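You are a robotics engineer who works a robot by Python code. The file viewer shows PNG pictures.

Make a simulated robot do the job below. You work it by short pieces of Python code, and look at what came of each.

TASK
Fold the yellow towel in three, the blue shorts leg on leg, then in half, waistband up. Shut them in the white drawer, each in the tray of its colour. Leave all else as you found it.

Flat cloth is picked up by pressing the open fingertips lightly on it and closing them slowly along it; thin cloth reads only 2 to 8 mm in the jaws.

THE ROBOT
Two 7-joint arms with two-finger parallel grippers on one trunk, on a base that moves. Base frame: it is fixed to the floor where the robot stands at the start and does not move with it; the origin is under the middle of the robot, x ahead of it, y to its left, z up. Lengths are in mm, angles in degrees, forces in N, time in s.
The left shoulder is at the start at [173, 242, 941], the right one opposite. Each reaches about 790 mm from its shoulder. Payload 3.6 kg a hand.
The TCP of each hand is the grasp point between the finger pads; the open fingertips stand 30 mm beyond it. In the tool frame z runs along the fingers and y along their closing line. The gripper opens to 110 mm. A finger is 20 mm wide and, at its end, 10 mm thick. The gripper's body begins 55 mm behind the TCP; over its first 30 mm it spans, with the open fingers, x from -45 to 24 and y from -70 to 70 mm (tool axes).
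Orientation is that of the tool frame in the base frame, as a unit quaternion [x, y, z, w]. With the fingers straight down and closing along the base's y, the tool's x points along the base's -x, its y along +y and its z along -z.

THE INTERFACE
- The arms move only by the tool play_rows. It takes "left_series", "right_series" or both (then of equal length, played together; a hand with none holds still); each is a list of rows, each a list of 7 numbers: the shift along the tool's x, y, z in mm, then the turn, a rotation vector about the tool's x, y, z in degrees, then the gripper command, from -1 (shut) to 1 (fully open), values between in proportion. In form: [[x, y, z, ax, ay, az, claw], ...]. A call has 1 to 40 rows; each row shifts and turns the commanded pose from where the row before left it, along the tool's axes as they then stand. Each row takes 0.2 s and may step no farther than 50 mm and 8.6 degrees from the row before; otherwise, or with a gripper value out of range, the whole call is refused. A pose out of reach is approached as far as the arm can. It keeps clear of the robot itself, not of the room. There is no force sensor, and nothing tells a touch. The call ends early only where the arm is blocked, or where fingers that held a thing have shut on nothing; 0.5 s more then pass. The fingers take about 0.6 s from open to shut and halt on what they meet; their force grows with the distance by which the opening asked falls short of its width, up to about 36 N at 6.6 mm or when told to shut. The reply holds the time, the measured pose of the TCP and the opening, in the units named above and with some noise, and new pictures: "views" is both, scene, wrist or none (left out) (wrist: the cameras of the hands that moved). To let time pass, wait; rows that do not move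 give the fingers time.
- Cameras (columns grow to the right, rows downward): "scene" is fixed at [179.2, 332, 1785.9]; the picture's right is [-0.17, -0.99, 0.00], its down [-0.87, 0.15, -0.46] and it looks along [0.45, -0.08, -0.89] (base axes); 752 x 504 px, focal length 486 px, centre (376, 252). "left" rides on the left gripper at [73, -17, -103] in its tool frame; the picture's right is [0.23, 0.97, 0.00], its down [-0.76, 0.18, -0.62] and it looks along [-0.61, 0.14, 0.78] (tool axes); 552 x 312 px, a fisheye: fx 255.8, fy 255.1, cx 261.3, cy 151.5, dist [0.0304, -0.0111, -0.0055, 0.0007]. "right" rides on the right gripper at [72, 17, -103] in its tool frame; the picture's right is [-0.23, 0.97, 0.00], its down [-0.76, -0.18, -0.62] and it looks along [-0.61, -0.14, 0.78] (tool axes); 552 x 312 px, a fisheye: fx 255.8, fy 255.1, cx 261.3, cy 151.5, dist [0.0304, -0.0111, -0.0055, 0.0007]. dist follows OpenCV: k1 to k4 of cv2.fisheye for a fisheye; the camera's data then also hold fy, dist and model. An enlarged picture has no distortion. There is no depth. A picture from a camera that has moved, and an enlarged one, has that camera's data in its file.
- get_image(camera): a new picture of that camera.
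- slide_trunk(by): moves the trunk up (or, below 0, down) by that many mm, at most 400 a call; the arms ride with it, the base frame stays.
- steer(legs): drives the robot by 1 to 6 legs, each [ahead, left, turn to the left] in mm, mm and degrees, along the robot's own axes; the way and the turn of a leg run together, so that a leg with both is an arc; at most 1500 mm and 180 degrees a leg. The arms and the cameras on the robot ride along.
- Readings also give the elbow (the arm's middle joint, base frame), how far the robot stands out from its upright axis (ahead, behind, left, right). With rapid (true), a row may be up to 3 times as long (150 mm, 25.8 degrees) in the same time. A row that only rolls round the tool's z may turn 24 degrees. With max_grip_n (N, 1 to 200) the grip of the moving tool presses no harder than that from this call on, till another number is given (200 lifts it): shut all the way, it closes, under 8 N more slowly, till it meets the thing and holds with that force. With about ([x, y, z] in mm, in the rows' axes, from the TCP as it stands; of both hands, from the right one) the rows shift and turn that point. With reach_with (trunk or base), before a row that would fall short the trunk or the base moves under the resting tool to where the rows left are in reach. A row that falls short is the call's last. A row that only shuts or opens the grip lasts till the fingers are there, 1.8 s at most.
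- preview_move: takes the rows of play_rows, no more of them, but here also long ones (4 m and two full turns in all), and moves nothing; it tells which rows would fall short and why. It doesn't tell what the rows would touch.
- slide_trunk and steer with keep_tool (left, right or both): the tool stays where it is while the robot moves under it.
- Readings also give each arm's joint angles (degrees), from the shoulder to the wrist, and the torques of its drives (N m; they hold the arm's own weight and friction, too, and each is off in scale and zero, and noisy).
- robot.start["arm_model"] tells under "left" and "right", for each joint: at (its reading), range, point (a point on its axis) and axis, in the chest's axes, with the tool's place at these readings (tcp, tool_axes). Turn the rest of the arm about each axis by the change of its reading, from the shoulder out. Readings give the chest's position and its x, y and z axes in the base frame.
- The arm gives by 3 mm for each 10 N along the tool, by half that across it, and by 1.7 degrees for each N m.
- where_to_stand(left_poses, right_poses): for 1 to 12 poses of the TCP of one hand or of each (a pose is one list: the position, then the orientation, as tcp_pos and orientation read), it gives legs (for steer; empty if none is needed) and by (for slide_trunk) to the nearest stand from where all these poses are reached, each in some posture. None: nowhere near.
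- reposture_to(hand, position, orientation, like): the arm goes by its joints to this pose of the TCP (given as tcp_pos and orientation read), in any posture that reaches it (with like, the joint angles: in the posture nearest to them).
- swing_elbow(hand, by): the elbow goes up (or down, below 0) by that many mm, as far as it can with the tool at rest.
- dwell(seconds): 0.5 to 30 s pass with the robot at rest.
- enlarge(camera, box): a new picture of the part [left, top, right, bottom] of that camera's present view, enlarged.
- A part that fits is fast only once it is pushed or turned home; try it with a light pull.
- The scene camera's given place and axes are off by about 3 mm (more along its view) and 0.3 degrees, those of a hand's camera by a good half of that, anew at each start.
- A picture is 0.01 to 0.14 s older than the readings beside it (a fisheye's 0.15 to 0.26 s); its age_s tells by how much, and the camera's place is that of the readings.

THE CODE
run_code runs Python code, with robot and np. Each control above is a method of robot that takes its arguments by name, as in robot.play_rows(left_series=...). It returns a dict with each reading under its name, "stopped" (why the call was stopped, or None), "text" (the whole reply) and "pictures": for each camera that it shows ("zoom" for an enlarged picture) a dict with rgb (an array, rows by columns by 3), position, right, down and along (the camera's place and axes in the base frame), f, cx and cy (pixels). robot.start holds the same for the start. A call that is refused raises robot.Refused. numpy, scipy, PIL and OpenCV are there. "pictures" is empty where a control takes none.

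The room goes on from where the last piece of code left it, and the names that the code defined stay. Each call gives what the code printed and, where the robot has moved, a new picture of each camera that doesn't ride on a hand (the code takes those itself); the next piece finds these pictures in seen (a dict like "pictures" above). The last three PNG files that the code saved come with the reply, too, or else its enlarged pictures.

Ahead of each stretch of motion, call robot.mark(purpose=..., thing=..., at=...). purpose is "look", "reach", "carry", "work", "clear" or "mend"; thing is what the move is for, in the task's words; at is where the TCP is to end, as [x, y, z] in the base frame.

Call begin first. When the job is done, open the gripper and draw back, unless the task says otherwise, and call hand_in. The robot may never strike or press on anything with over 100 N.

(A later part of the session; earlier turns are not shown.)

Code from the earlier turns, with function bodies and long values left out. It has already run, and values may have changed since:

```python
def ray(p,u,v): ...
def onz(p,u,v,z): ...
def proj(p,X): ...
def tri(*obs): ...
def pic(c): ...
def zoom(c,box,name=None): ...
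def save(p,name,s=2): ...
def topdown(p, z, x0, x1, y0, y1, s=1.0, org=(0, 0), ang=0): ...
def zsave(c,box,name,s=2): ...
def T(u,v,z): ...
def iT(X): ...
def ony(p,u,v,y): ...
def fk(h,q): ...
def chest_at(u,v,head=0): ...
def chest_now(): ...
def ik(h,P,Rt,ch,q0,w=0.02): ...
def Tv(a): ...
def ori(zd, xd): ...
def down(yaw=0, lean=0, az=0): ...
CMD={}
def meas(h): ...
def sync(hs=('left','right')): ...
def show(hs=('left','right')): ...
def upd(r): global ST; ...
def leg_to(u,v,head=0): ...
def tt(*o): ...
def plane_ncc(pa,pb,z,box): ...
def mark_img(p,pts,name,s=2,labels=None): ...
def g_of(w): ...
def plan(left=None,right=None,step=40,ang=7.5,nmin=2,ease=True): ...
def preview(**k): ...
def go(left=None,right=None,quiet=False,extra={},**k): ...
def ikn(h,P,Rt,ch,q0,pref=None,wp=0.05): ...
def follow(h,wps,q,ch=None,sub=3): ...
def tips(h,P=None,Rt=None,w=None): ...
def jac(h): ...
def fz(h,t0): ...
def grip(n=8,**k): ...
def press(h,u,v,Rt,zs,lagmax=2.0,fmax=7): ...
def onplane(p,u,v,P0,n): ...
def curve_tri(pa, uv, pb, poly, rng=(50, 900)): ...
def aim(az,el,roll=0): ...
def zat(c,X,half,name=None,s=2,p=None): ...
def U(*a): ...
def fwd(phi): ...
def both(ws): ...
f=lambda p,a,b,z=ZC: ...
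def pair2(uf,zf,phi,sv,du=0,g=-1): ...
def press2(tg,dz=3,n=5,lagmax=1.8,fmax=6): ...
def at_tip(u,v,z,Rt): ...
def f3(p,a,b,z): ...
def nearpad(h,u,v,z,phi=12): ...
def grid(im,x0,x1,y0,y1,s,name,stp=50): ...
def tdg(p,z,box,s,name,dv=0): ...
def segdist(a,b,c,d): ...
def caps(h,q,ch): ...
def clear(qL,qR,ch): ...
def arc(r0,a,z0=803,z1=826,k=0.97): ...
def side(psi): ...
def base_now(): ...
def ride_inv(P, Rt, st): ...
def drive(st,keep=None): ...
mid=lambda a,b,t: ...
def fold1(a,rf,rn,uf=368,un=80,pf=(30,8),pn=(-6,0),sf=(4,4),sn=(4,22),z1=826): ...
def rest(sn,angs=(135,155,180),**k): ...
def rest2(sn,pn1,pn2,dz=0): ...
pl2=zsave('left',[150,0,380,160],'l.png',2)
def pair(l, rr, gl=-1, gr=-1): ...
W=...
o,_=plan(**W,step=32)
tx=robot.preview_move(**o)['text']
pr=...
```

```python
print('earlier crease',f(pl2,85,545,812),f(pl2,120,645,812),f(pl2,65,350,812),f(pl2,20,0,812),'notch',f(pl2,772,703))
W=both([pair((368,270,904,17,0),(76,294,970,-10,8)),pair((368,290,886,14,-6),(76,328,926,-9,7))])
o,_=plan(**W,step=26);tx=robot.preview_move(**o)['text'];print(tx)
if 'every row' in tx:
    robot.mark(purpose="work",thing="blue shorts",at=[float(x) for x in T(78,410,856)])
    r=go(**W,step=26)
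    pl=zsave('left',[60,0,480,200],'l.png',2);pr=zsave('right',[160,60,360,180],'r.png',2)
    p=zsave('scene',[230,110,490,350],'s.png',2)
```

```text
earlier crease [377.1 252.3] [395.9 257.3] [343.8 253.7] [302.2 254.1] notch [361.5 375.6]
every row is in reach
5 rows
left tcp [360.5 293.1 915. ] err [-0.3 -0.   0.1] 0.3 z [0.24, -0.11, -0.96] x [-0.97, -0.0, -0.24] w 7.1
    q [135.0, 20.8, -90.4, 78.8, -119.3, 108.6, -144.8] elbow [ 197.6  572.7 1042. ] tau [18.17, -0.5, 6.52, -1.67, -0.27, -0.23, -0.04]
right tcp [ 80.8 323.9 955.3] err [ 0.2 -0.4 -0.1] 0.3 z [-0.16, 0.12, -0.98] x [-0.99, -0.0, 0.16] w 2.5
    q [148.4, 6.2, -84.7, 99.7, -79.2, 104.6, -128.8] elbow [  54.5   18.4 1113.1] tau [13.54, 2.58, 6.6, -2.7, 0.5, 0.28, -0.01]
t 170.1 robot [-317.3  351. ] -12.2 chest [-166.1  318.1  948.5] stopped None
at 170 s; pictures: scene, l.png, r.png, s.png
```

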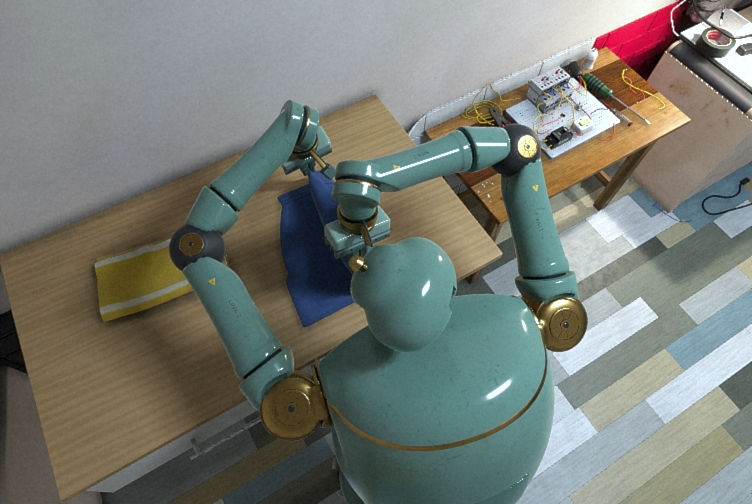

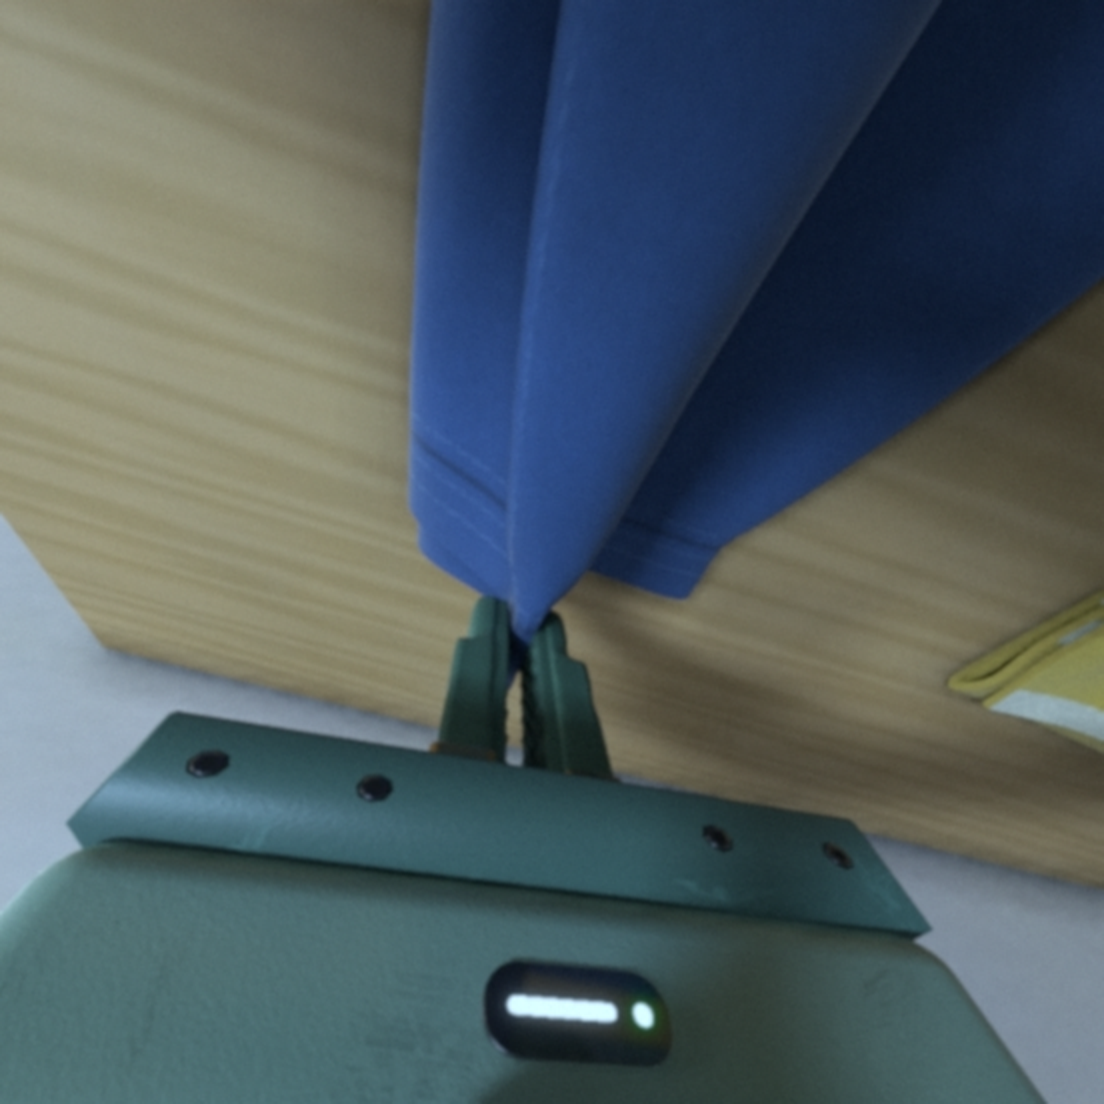

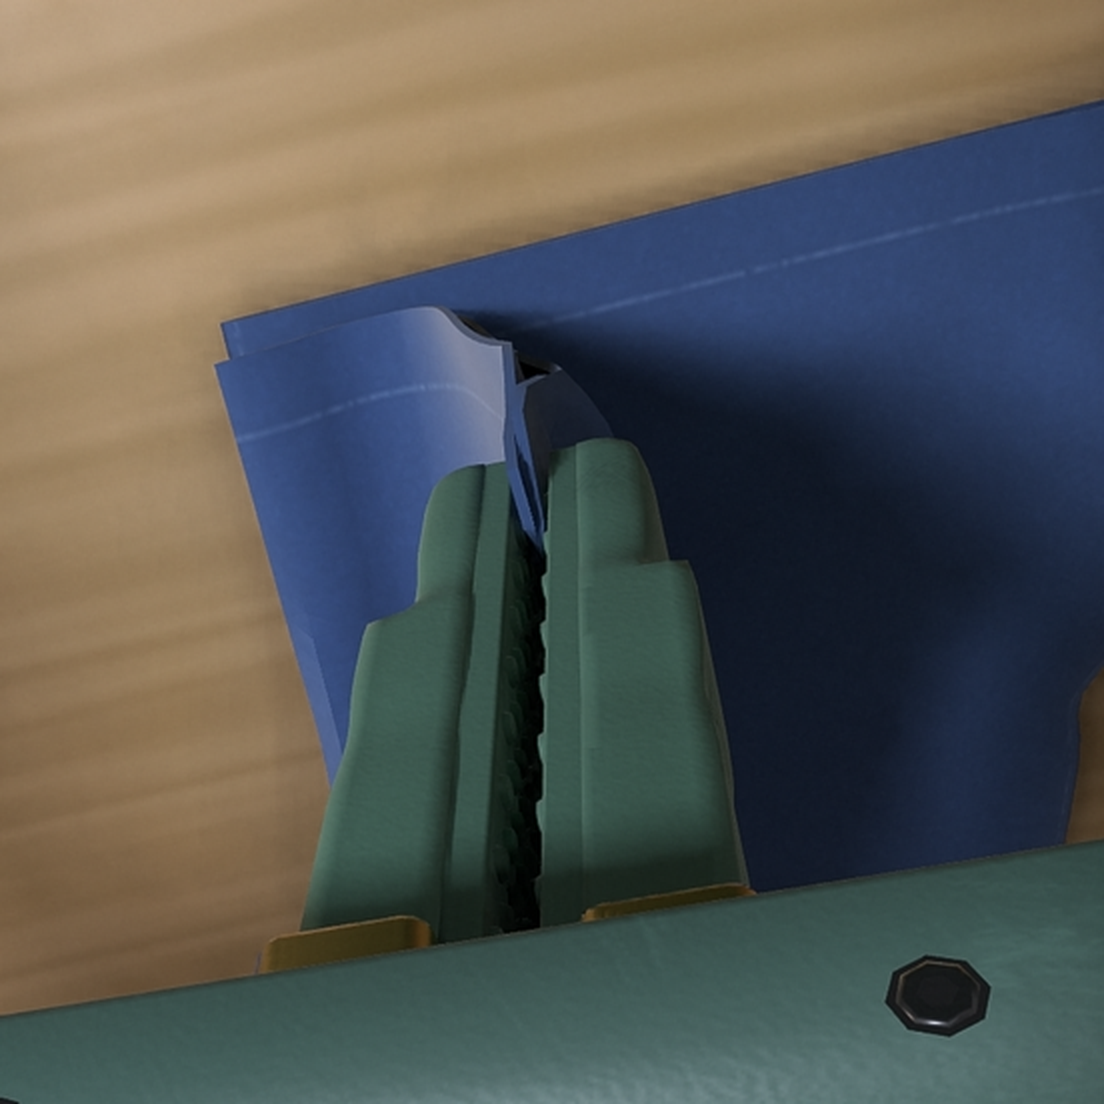

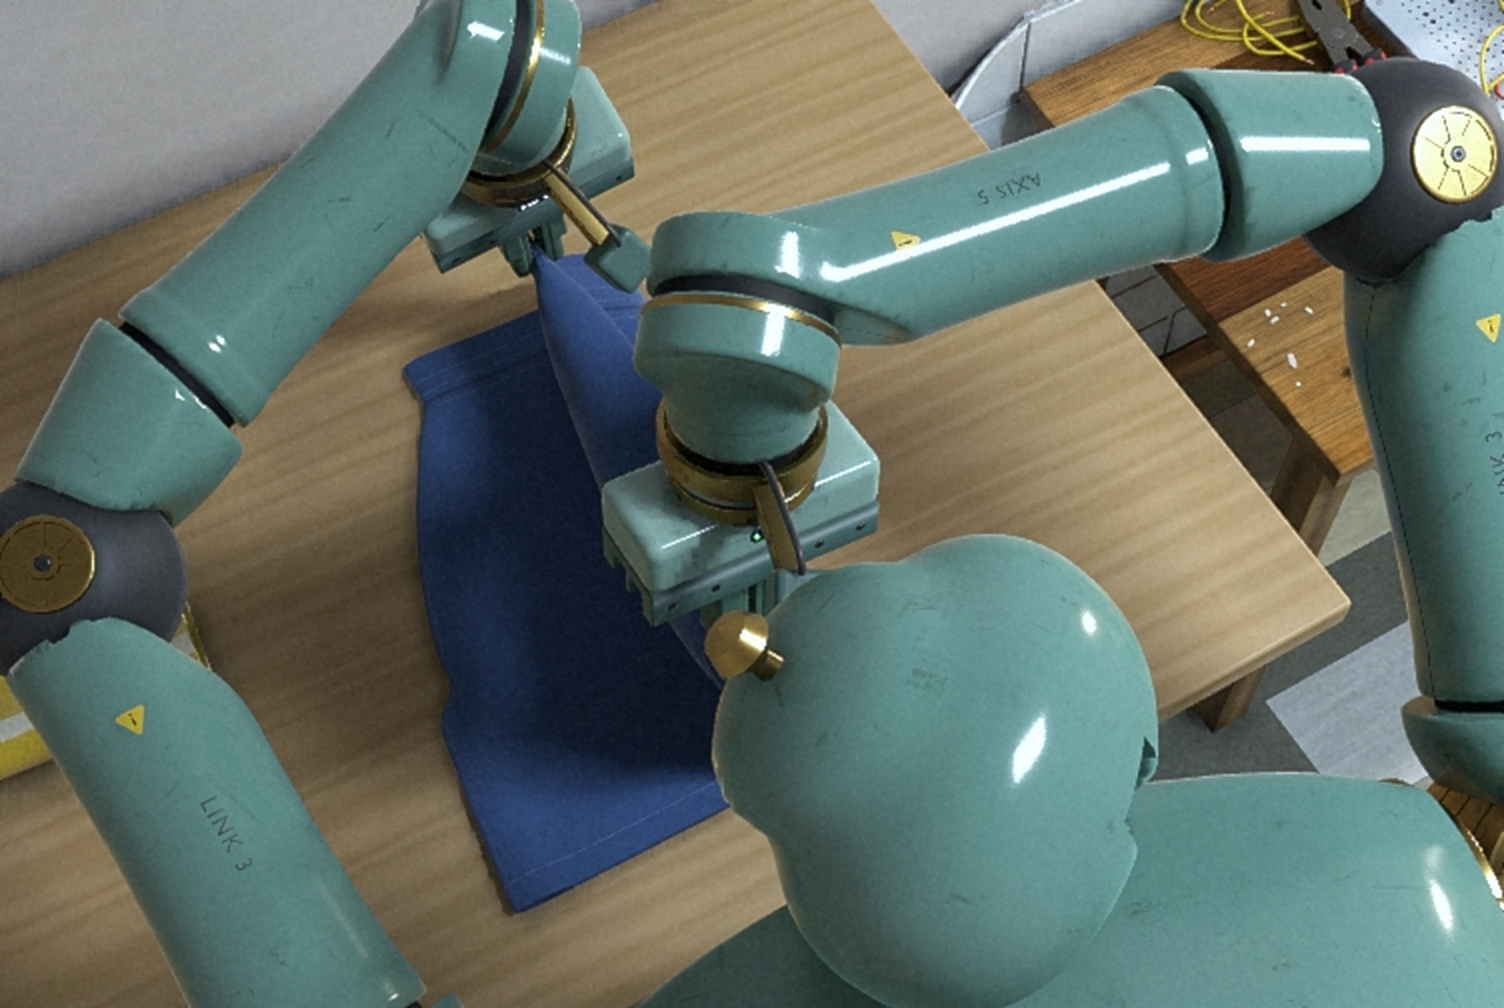

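```python
W=both([pair((367,316,860,11,-14),(75,372,876,-8,5)),pair((366,337,832,8,-22),(73,416,830,-6,0))])
o,_=plan(**W,step=26);tx=robot.preview_move(**o)['text'];print(tx)
if 'every row' in tx:
    r=go(**W,step=26)
    pl=zsave('left',[60,0,480,200],'l.png',2);pr=zsave('right',[60,0,480,200],'r.png',2)
    p=zsave('scene',[230,110,490,350],'s.png',2)
```

```text
every row is in reach
7 rows
left tcp [362.2 347.8 859.2] err [ 0.1 -0.4 -0.3] 0.4 z [0.13, -0.38, -0.92] x [-0.99, -0.0, -0.14] w 7.1
    q [120.8, 38.4, -80.7, 90.8, -111.8, 94.3, -144.5] elbow [192.3 663.4 969. ] tau [17.31, -1.08, 6.81, -0.85, -0.07, -0.37, -0.04]
right tcp [ 75.7 415.7 859.4] err [-0.4 -0.3 -0.4] 0.1 z [-0.1, 0.0, -0.99] x [-0.99, -0.0, 0.1] w 2.5
    q [144.3, -14.7, -91.7, 91.5, -85.5, 96.6, -119.0] elbow [  74.8  128.3 1082. ] tau [12.4, 3.33, 6.77, -1.65, 0.45, 0.31, 0.05]
t 172.0 robot [-317.3  351. ] -12.2 chest [-166.1  318.1  948.6] stopped None
at 172 s; pictures: scene, l.png, r.png, s.png
```

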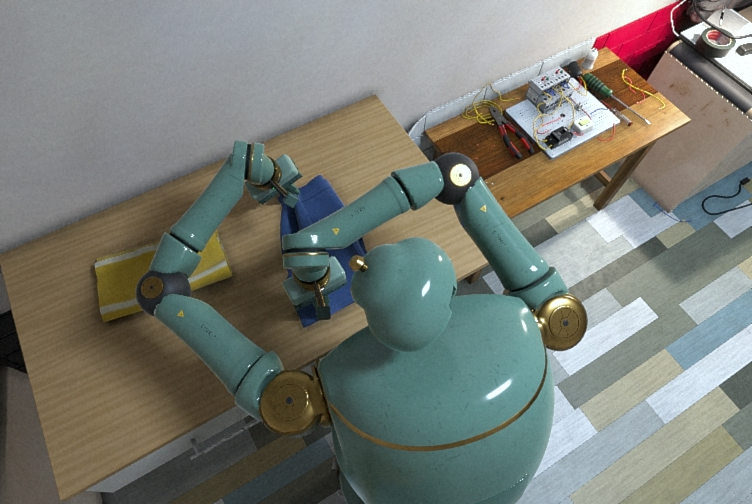

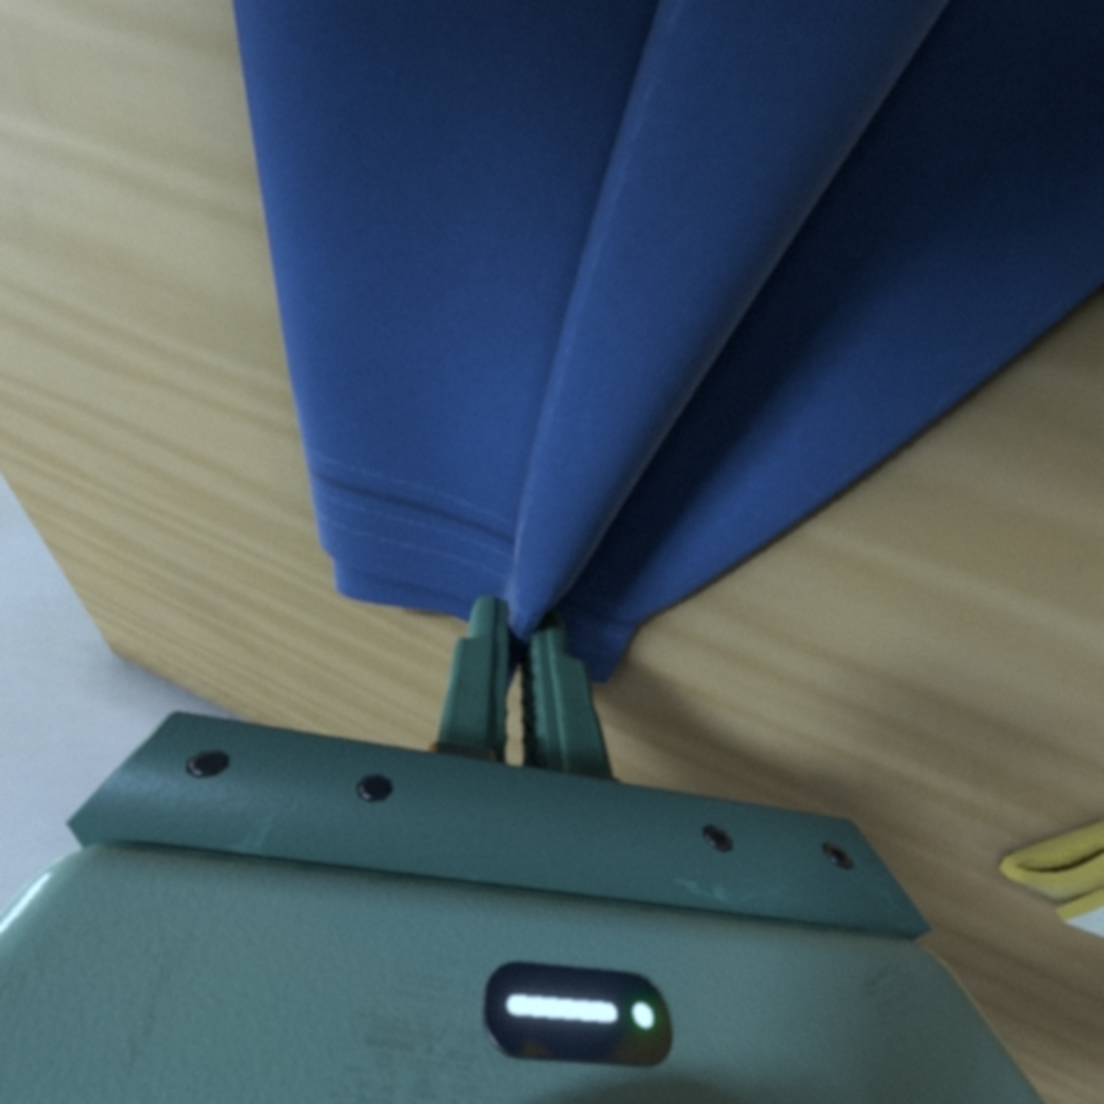

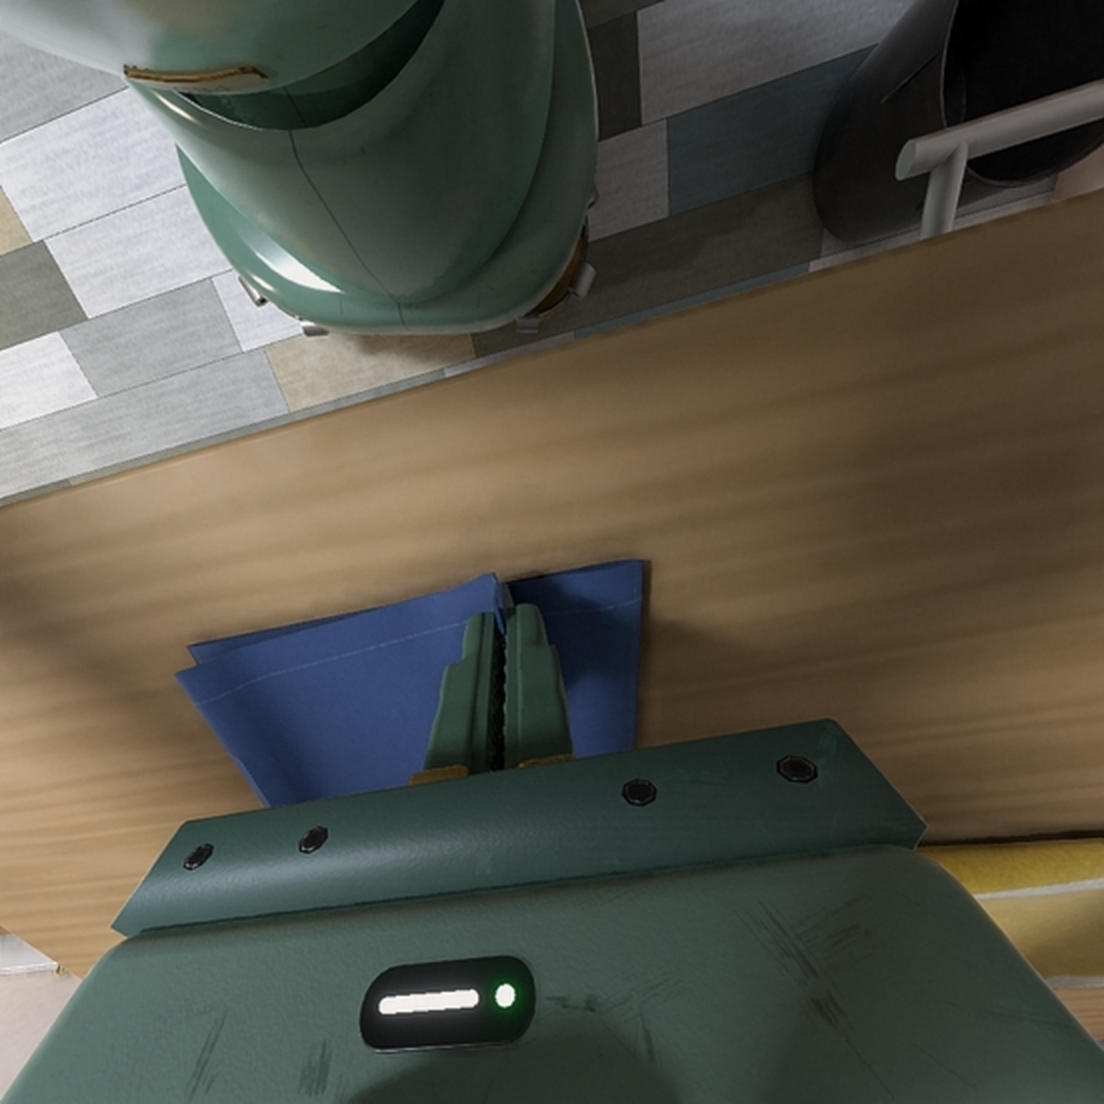

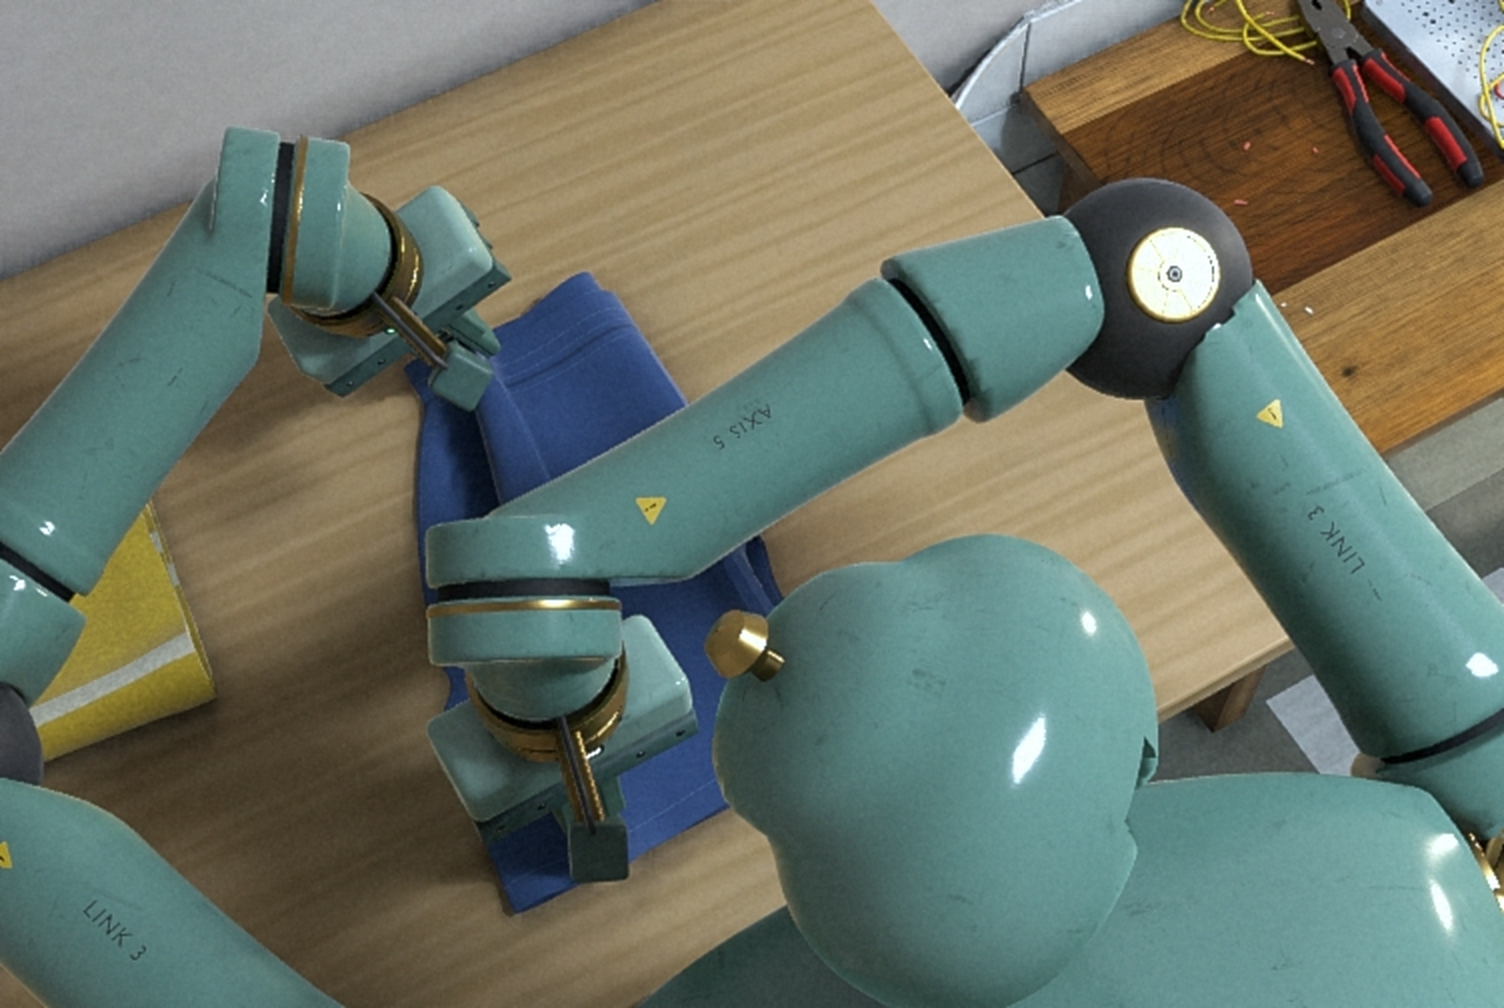

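```python
W=both([pair((366,338,832,8,-8),(73,436,826,-6,2),g_of(40),g_of(24)),pair((364,340,826,8,8),(73,478,818,-6,8),g_of(70),g_of(44))])
o,_=plan(**W,step=14,ang=6);tx=robot.preview_move(**o)['text'];print(tx)
if 'every row' in tx:
    robot.mark(purpose="work",thing="blue shorts",at=[float(x) for x in W['right'][-1][0]])
    r=go(**W,step=14,ang=6)
    pl=zsave('left',[60,0,480,200],'l.png',2);pr=zsave('right',[60,0,480,200],'r.png',2)
    p=zsave('scene',[230,110,490,350],'s.png',2)
```

```text
every row is in reach
7 rows
left tcp [360.5 335.6 854.7] err [ 0.6 -0.2 -0.7] 0.4 z [0.14, 0.14, -0.98] x [-0.99, -0.0, -0.14] w 70.1
    q [134.5, 19.9, -100.9, 77.8, -120.6, 115.3, -149.6] elbow [ 200.1  567.4 1034. ] tau [18.26, -0.07, 5.75, -1.58, -0.31, 0.02, -0.02]
right tcp [ 76.1 474.  847.4] err [-0.   0.2 -0.1] 0.3 z [-0.11, 0.14, -0.98] x [-0.99, -0.0, 0.11] w 43.7
    q [139.7, -20.8, -90.1, 84.9, -86.8, 89.6, -115.0] elbow [  80.   159.6 1056. ] tau [12.32, 3.92, 6.77, -1.36, 0.19, 0.11, -0.03]
t 173.7 robot [-317.3  351. ] -12.2 chest [-166.   318.1  948.5] stopped None
at 174 s; pictures: scene, l.png, r.png, s.png
```

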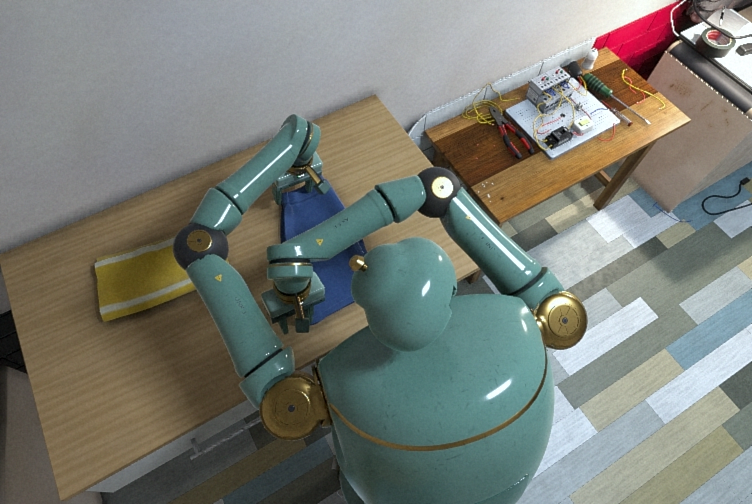

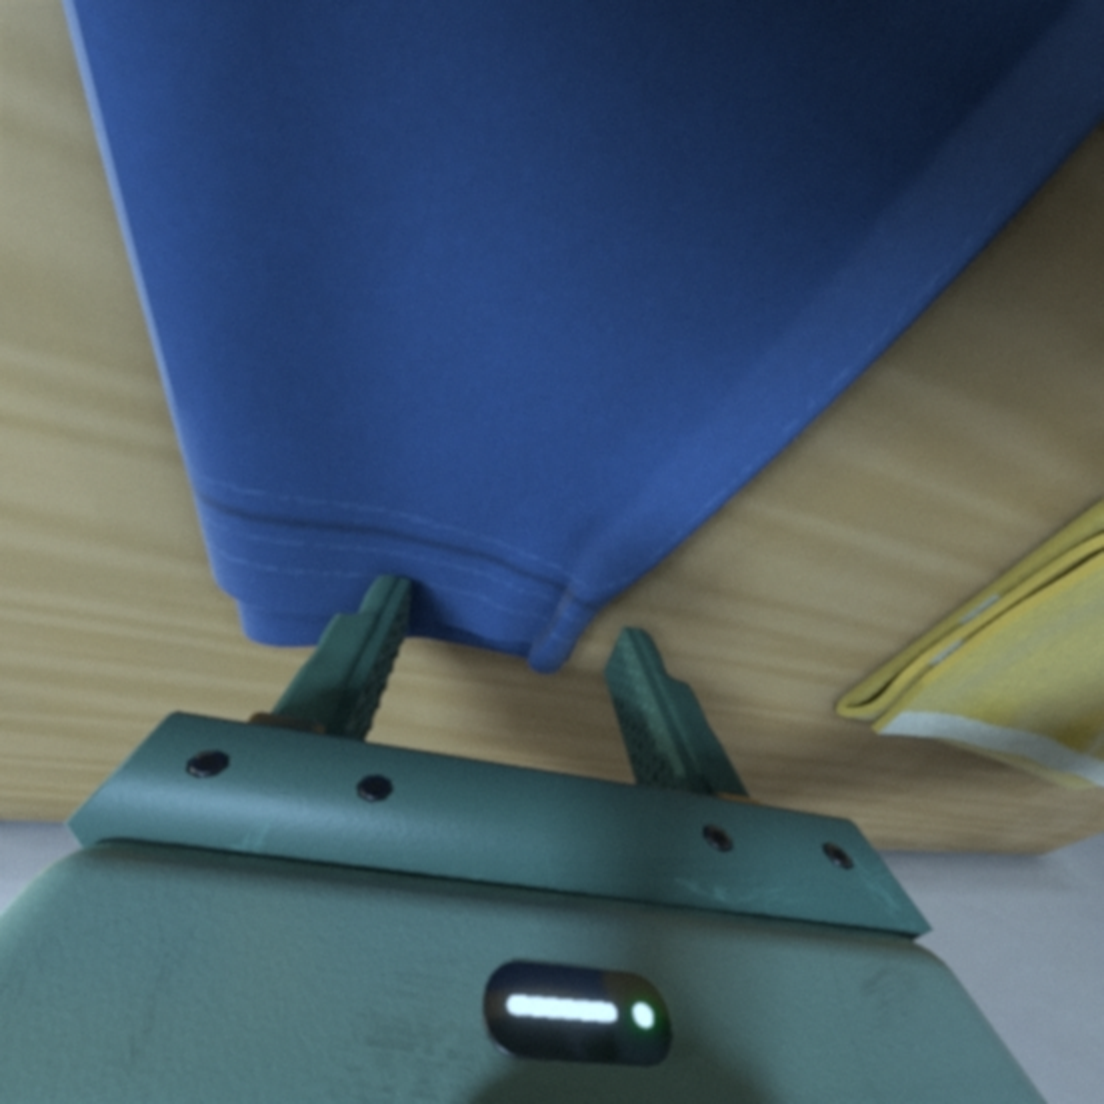

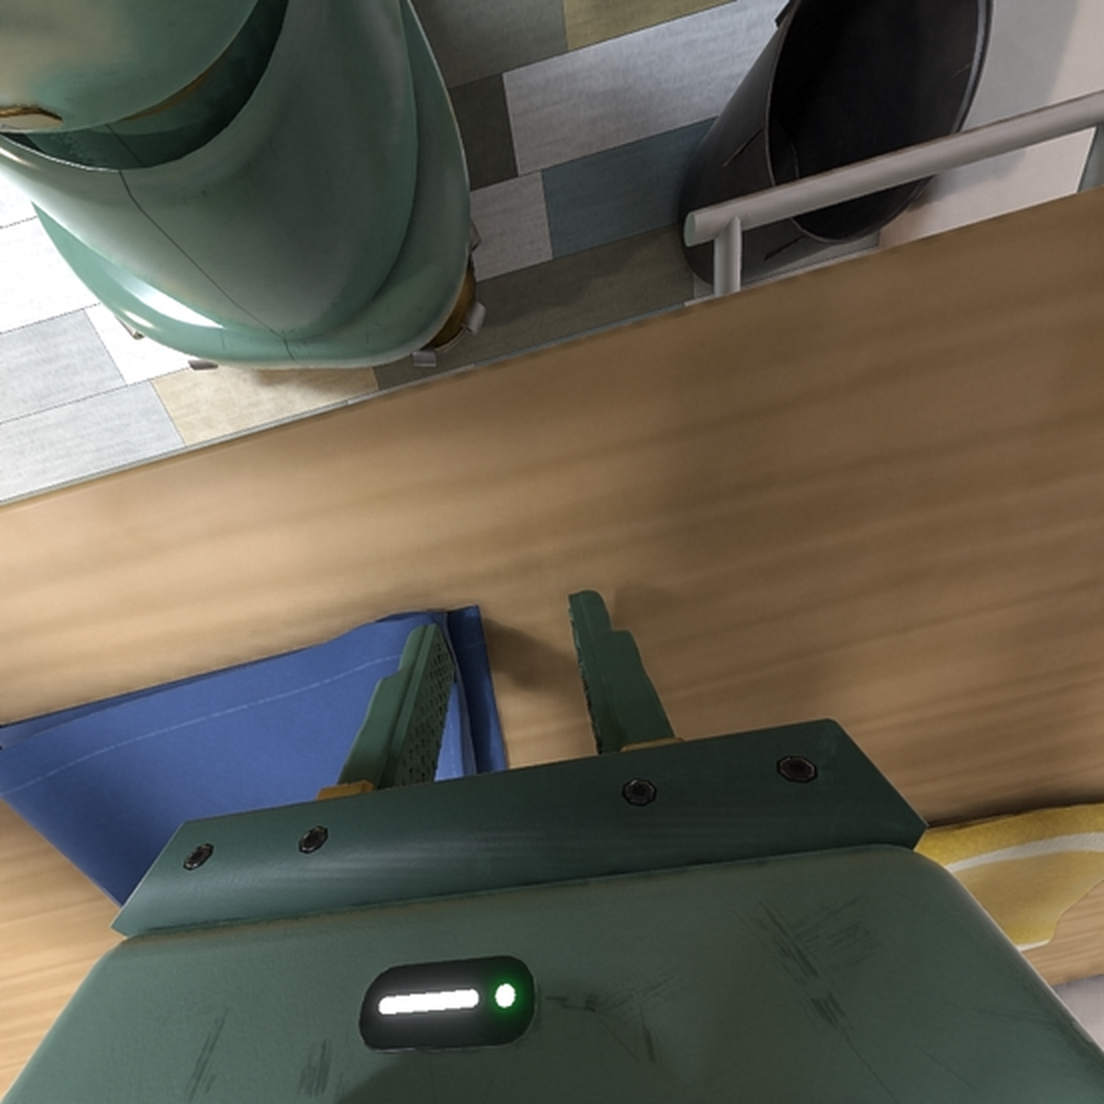

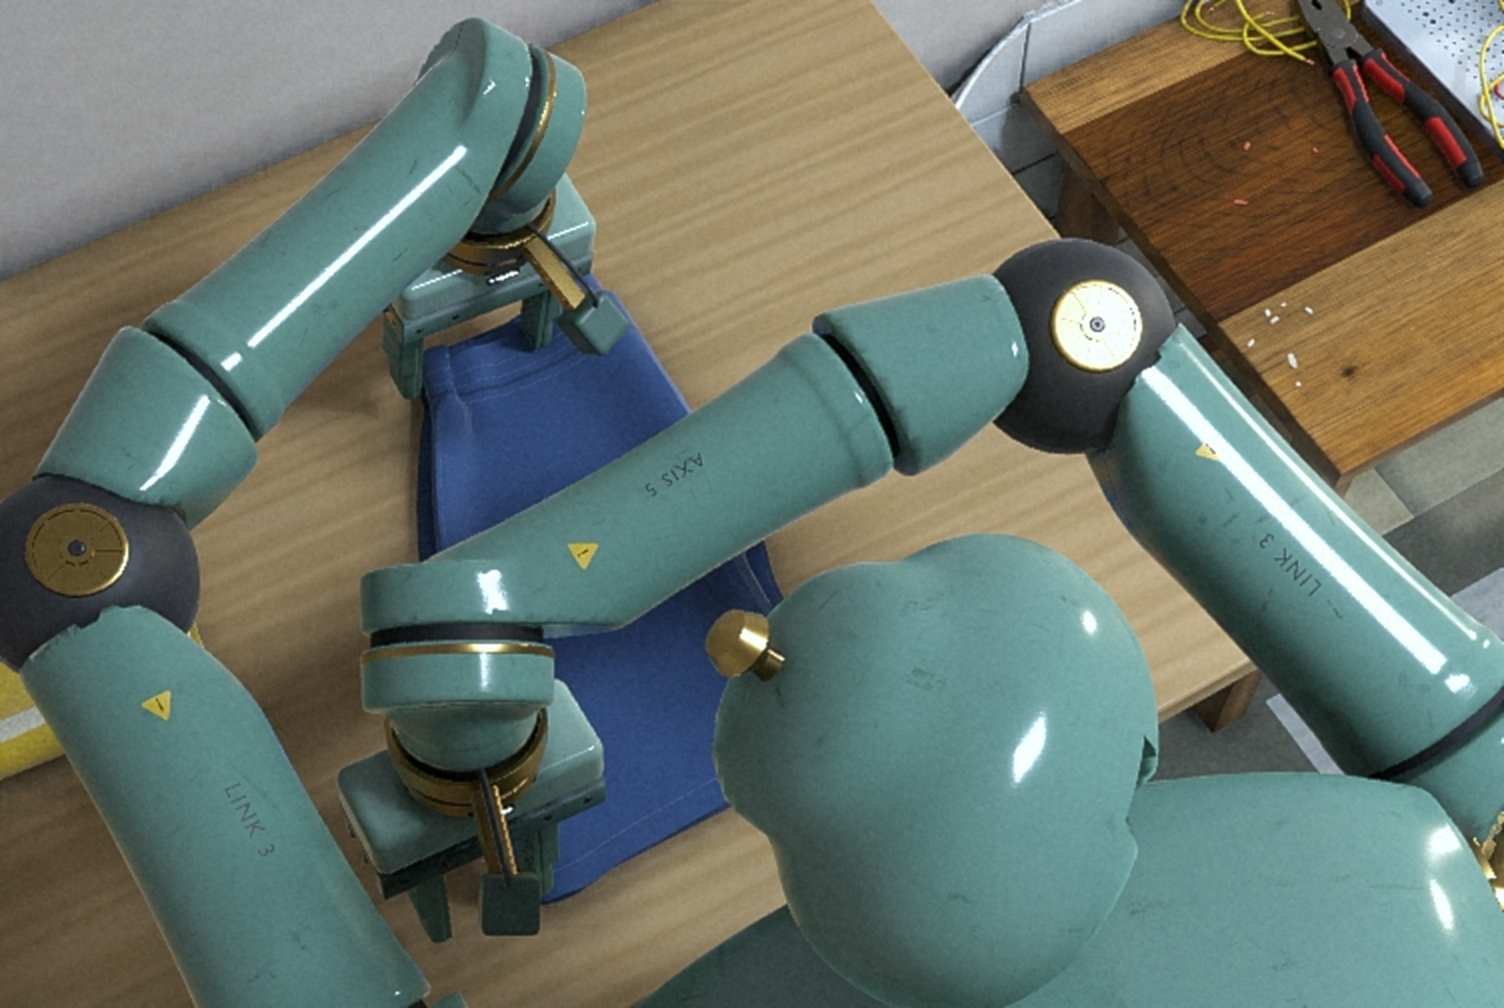

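```python
RL=fwd(7)*down(90)
Wl=[(CMD['left'][0]+Tv([0,0,35]),fwd(8)*side(5)*down(8),g_of(66)),(at_tip(375,325,885,fwd(8)*down(50)),fwd(8)*down(50),g_of(58)),(at_tip(374,312,880,RL),RL,g_of(54))]
Wr=[(CMD['right'][0]+Tv([0,0,45]),fwd(-7)*side(8)*down(0),g_of(44)),(T(100,280,945),fwd(-5)*side(8)*down(0),g_of(46)),(T(110,70,950),fwd(0)*side(8)*down(0),g_of(50))]
o,_=plan(left=Wl,right=Wr);tx=robot.preview_move(**o)['text'];print(tx)
if 'every row' in tx:
    robot.mark(purpose="reach",thing="blue shorts",at=[float(x) for x in Wl[-1][0]])
    r=go(left=Wl,right=Wr)
    pl=zsave('left',[60,0,480,200],'l.png',2);pr=zsave('right',[250,60,552,260],'r.png',2)
    p=zsave('scene',[230,110,490,350],'s.png',2)
```

```text
every row is in reach
14 rows
left tcp [371.3 312.  908.8] err [ 1. -0. -1.] 0.5 z [0.12, -0.01, -0.99] x [0.0, -1.0, 0.01] w 54.2
    q [131.1, 17.7, -86.1, 68.8, -128.7, 124.2, -69.3] elbow [ 202.7  554.8 1026.1] tau [18.71, -0.45, 5.72, -1.09, -0.08, -0.22, -0.05]
right tcp [110.6  69.7 949.2] err [ 0.6 -0.3 -0.8] 0.6 z [-0.01, 0.15, -0.99] x [-1.0, -0.0, 0.01] w 49.6
    q [152.1, 49.8, -95.4, 115.6, -91.6, 114.4, -161.8] elbow [ -69.4 -174.2 1073. ] tau [13.7, -1.49, 5.84, -1.83, 0.12, 0.34, -0.03]
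t 177.0 robot [-317.3  351.1] -12.1 chest [-166.6  318.2  949.5] stopped None
at 177 s; pictures: scene, l.png, r.png, s.png
```

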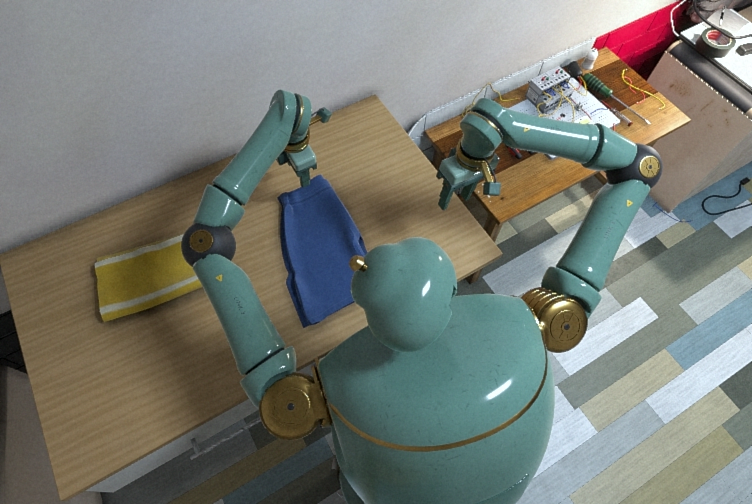

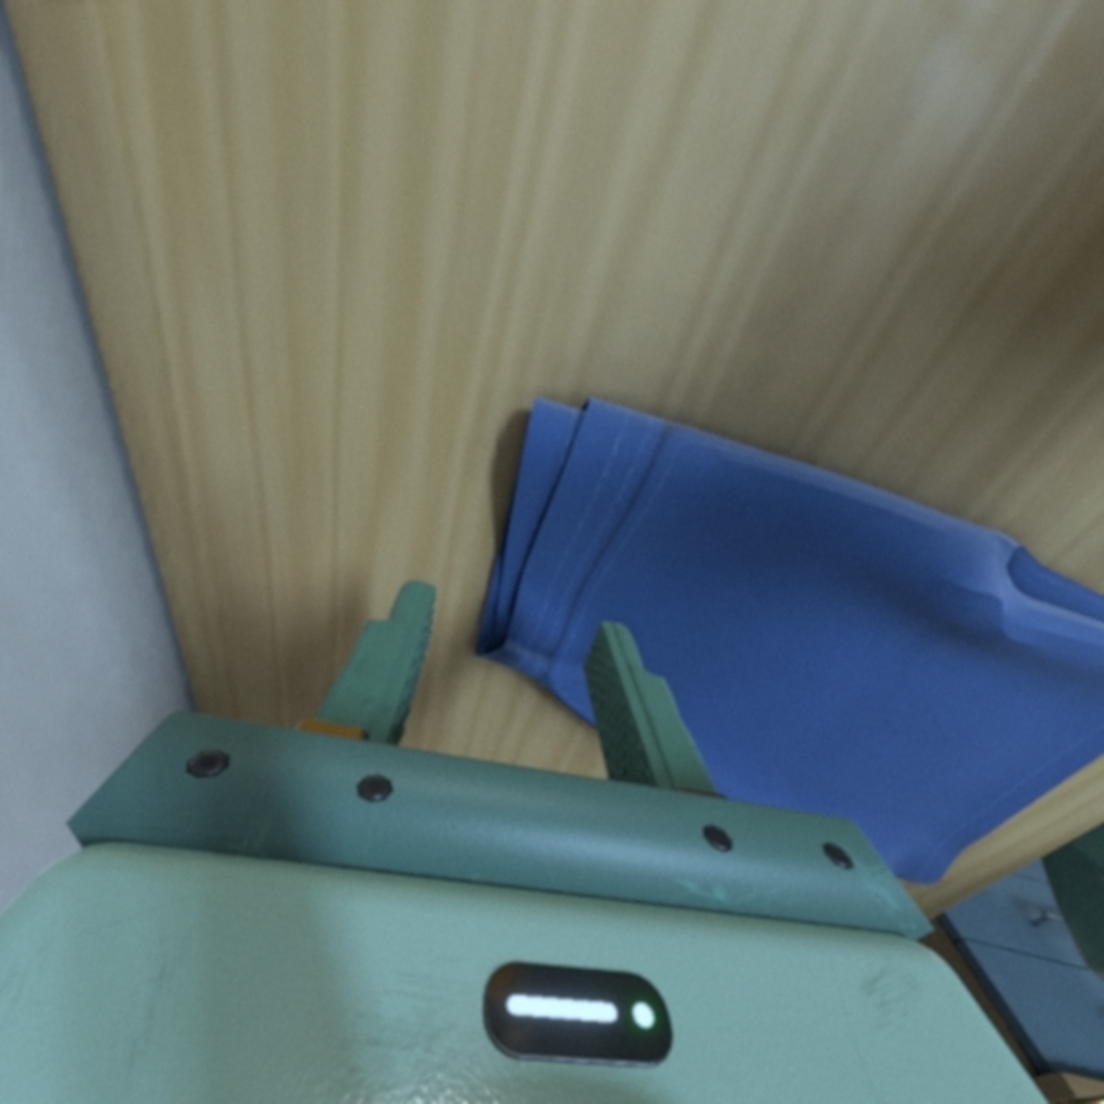

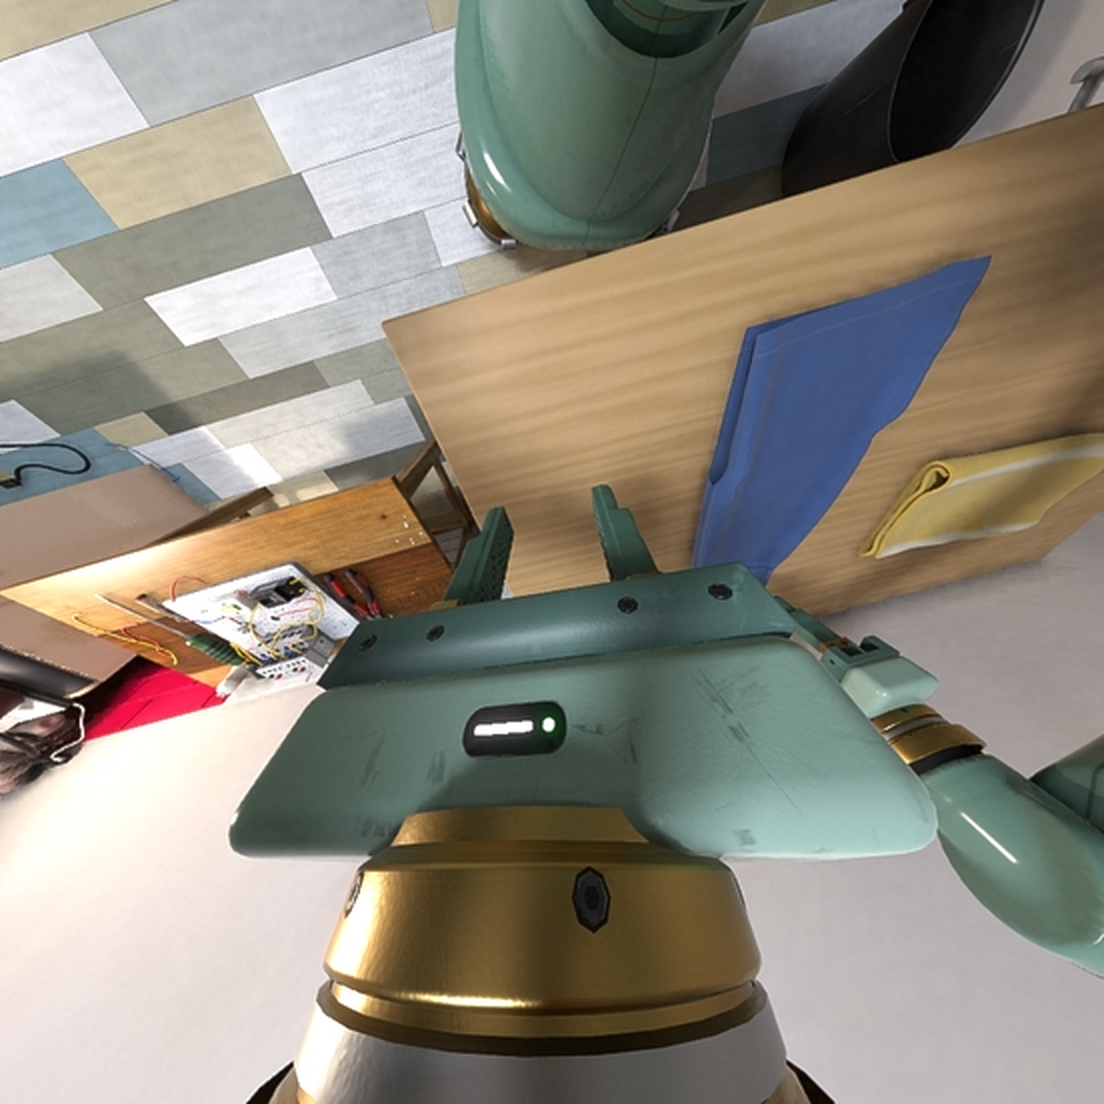

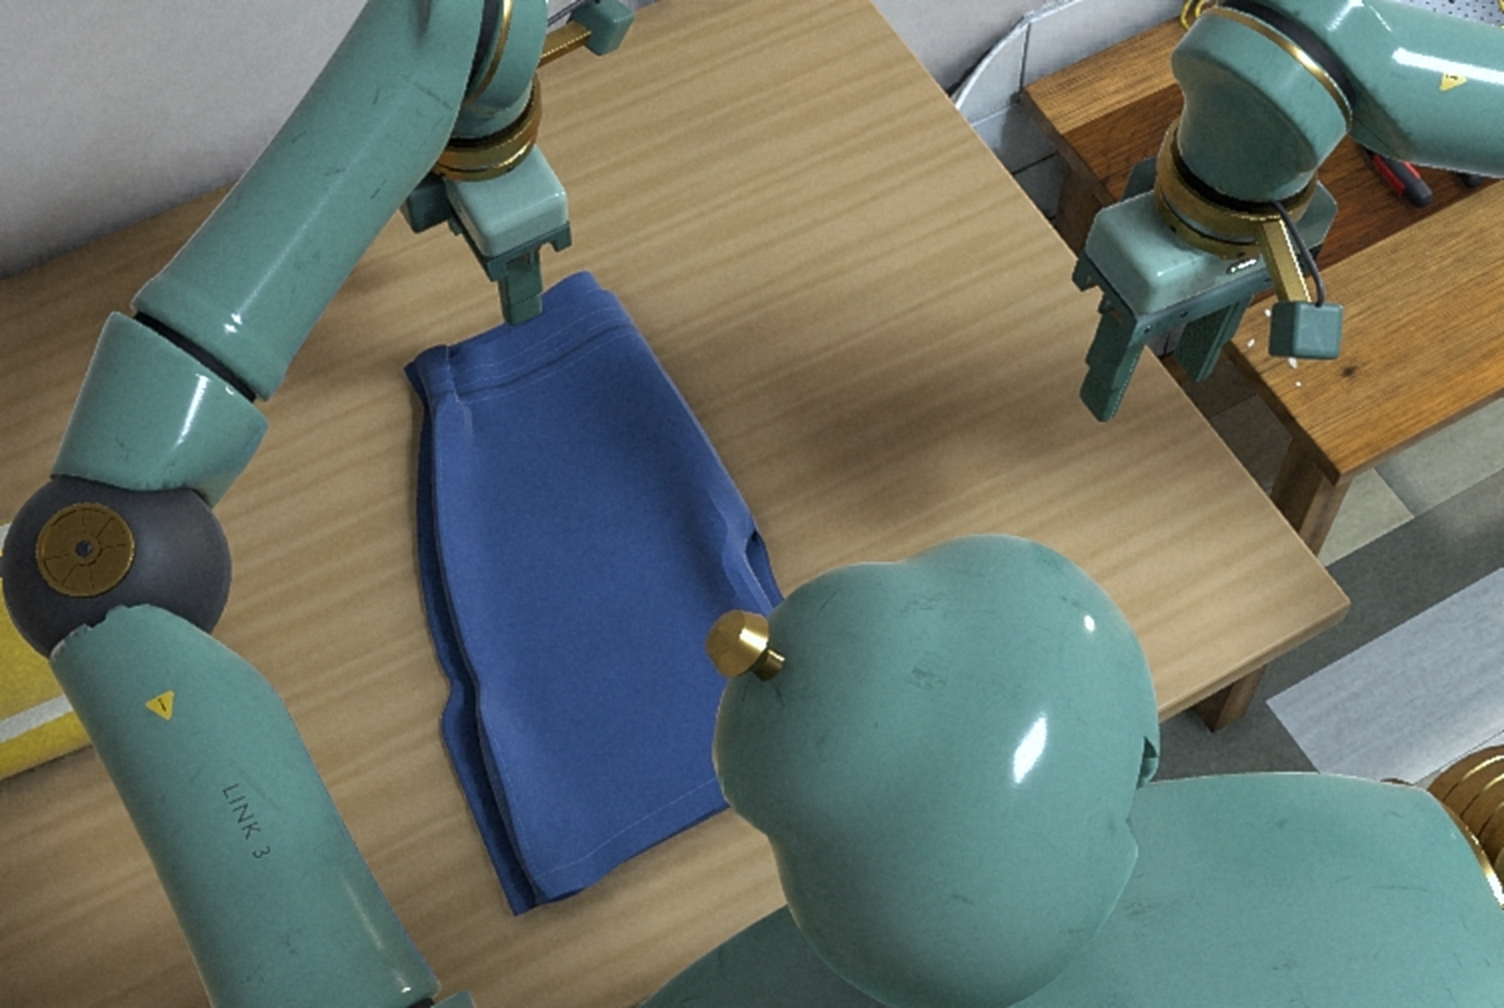

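```python
for z in (805,820):
    print(z,'L: inner corner',f(pl,537,398,z),'outer',f(pl,590,398,z),'mid inner',f(pl,503,545,z),'mid outer',f(pl,530,545,z),'side',f(pl,478,653,z),'crotch',f(pl,1018,545,z))
print('R',f(pr,748,327),f(pr,990,257))
ps=p
tdg(ps,812,(20,440,200,520),2.5,'td.png',dv=9)
pl2=zsave('left',[215,50,335,170],'l.png',2)
print(iT(np.array(pl['position'])))
```

```text
805 L: inner corner [387.6 250.3] outer [367.6 245.4] mid inner [388.  309.2] mid outer [375.6 305.7] side [388.3 370.7] crotch [179.8 251.3]
820 L: inner corner [386.7 249.6] outer [368.1 245.1] mid inner [387.  304.3] mid outer [375.5 301.1] side [387.4 361.4] crotch [193.8 250.6]
R [ 61.  267.2] [ 62.  461.7]
[ 374.6  240.8 1013.7]
at 177 s; pictures: td.png, l.png
```

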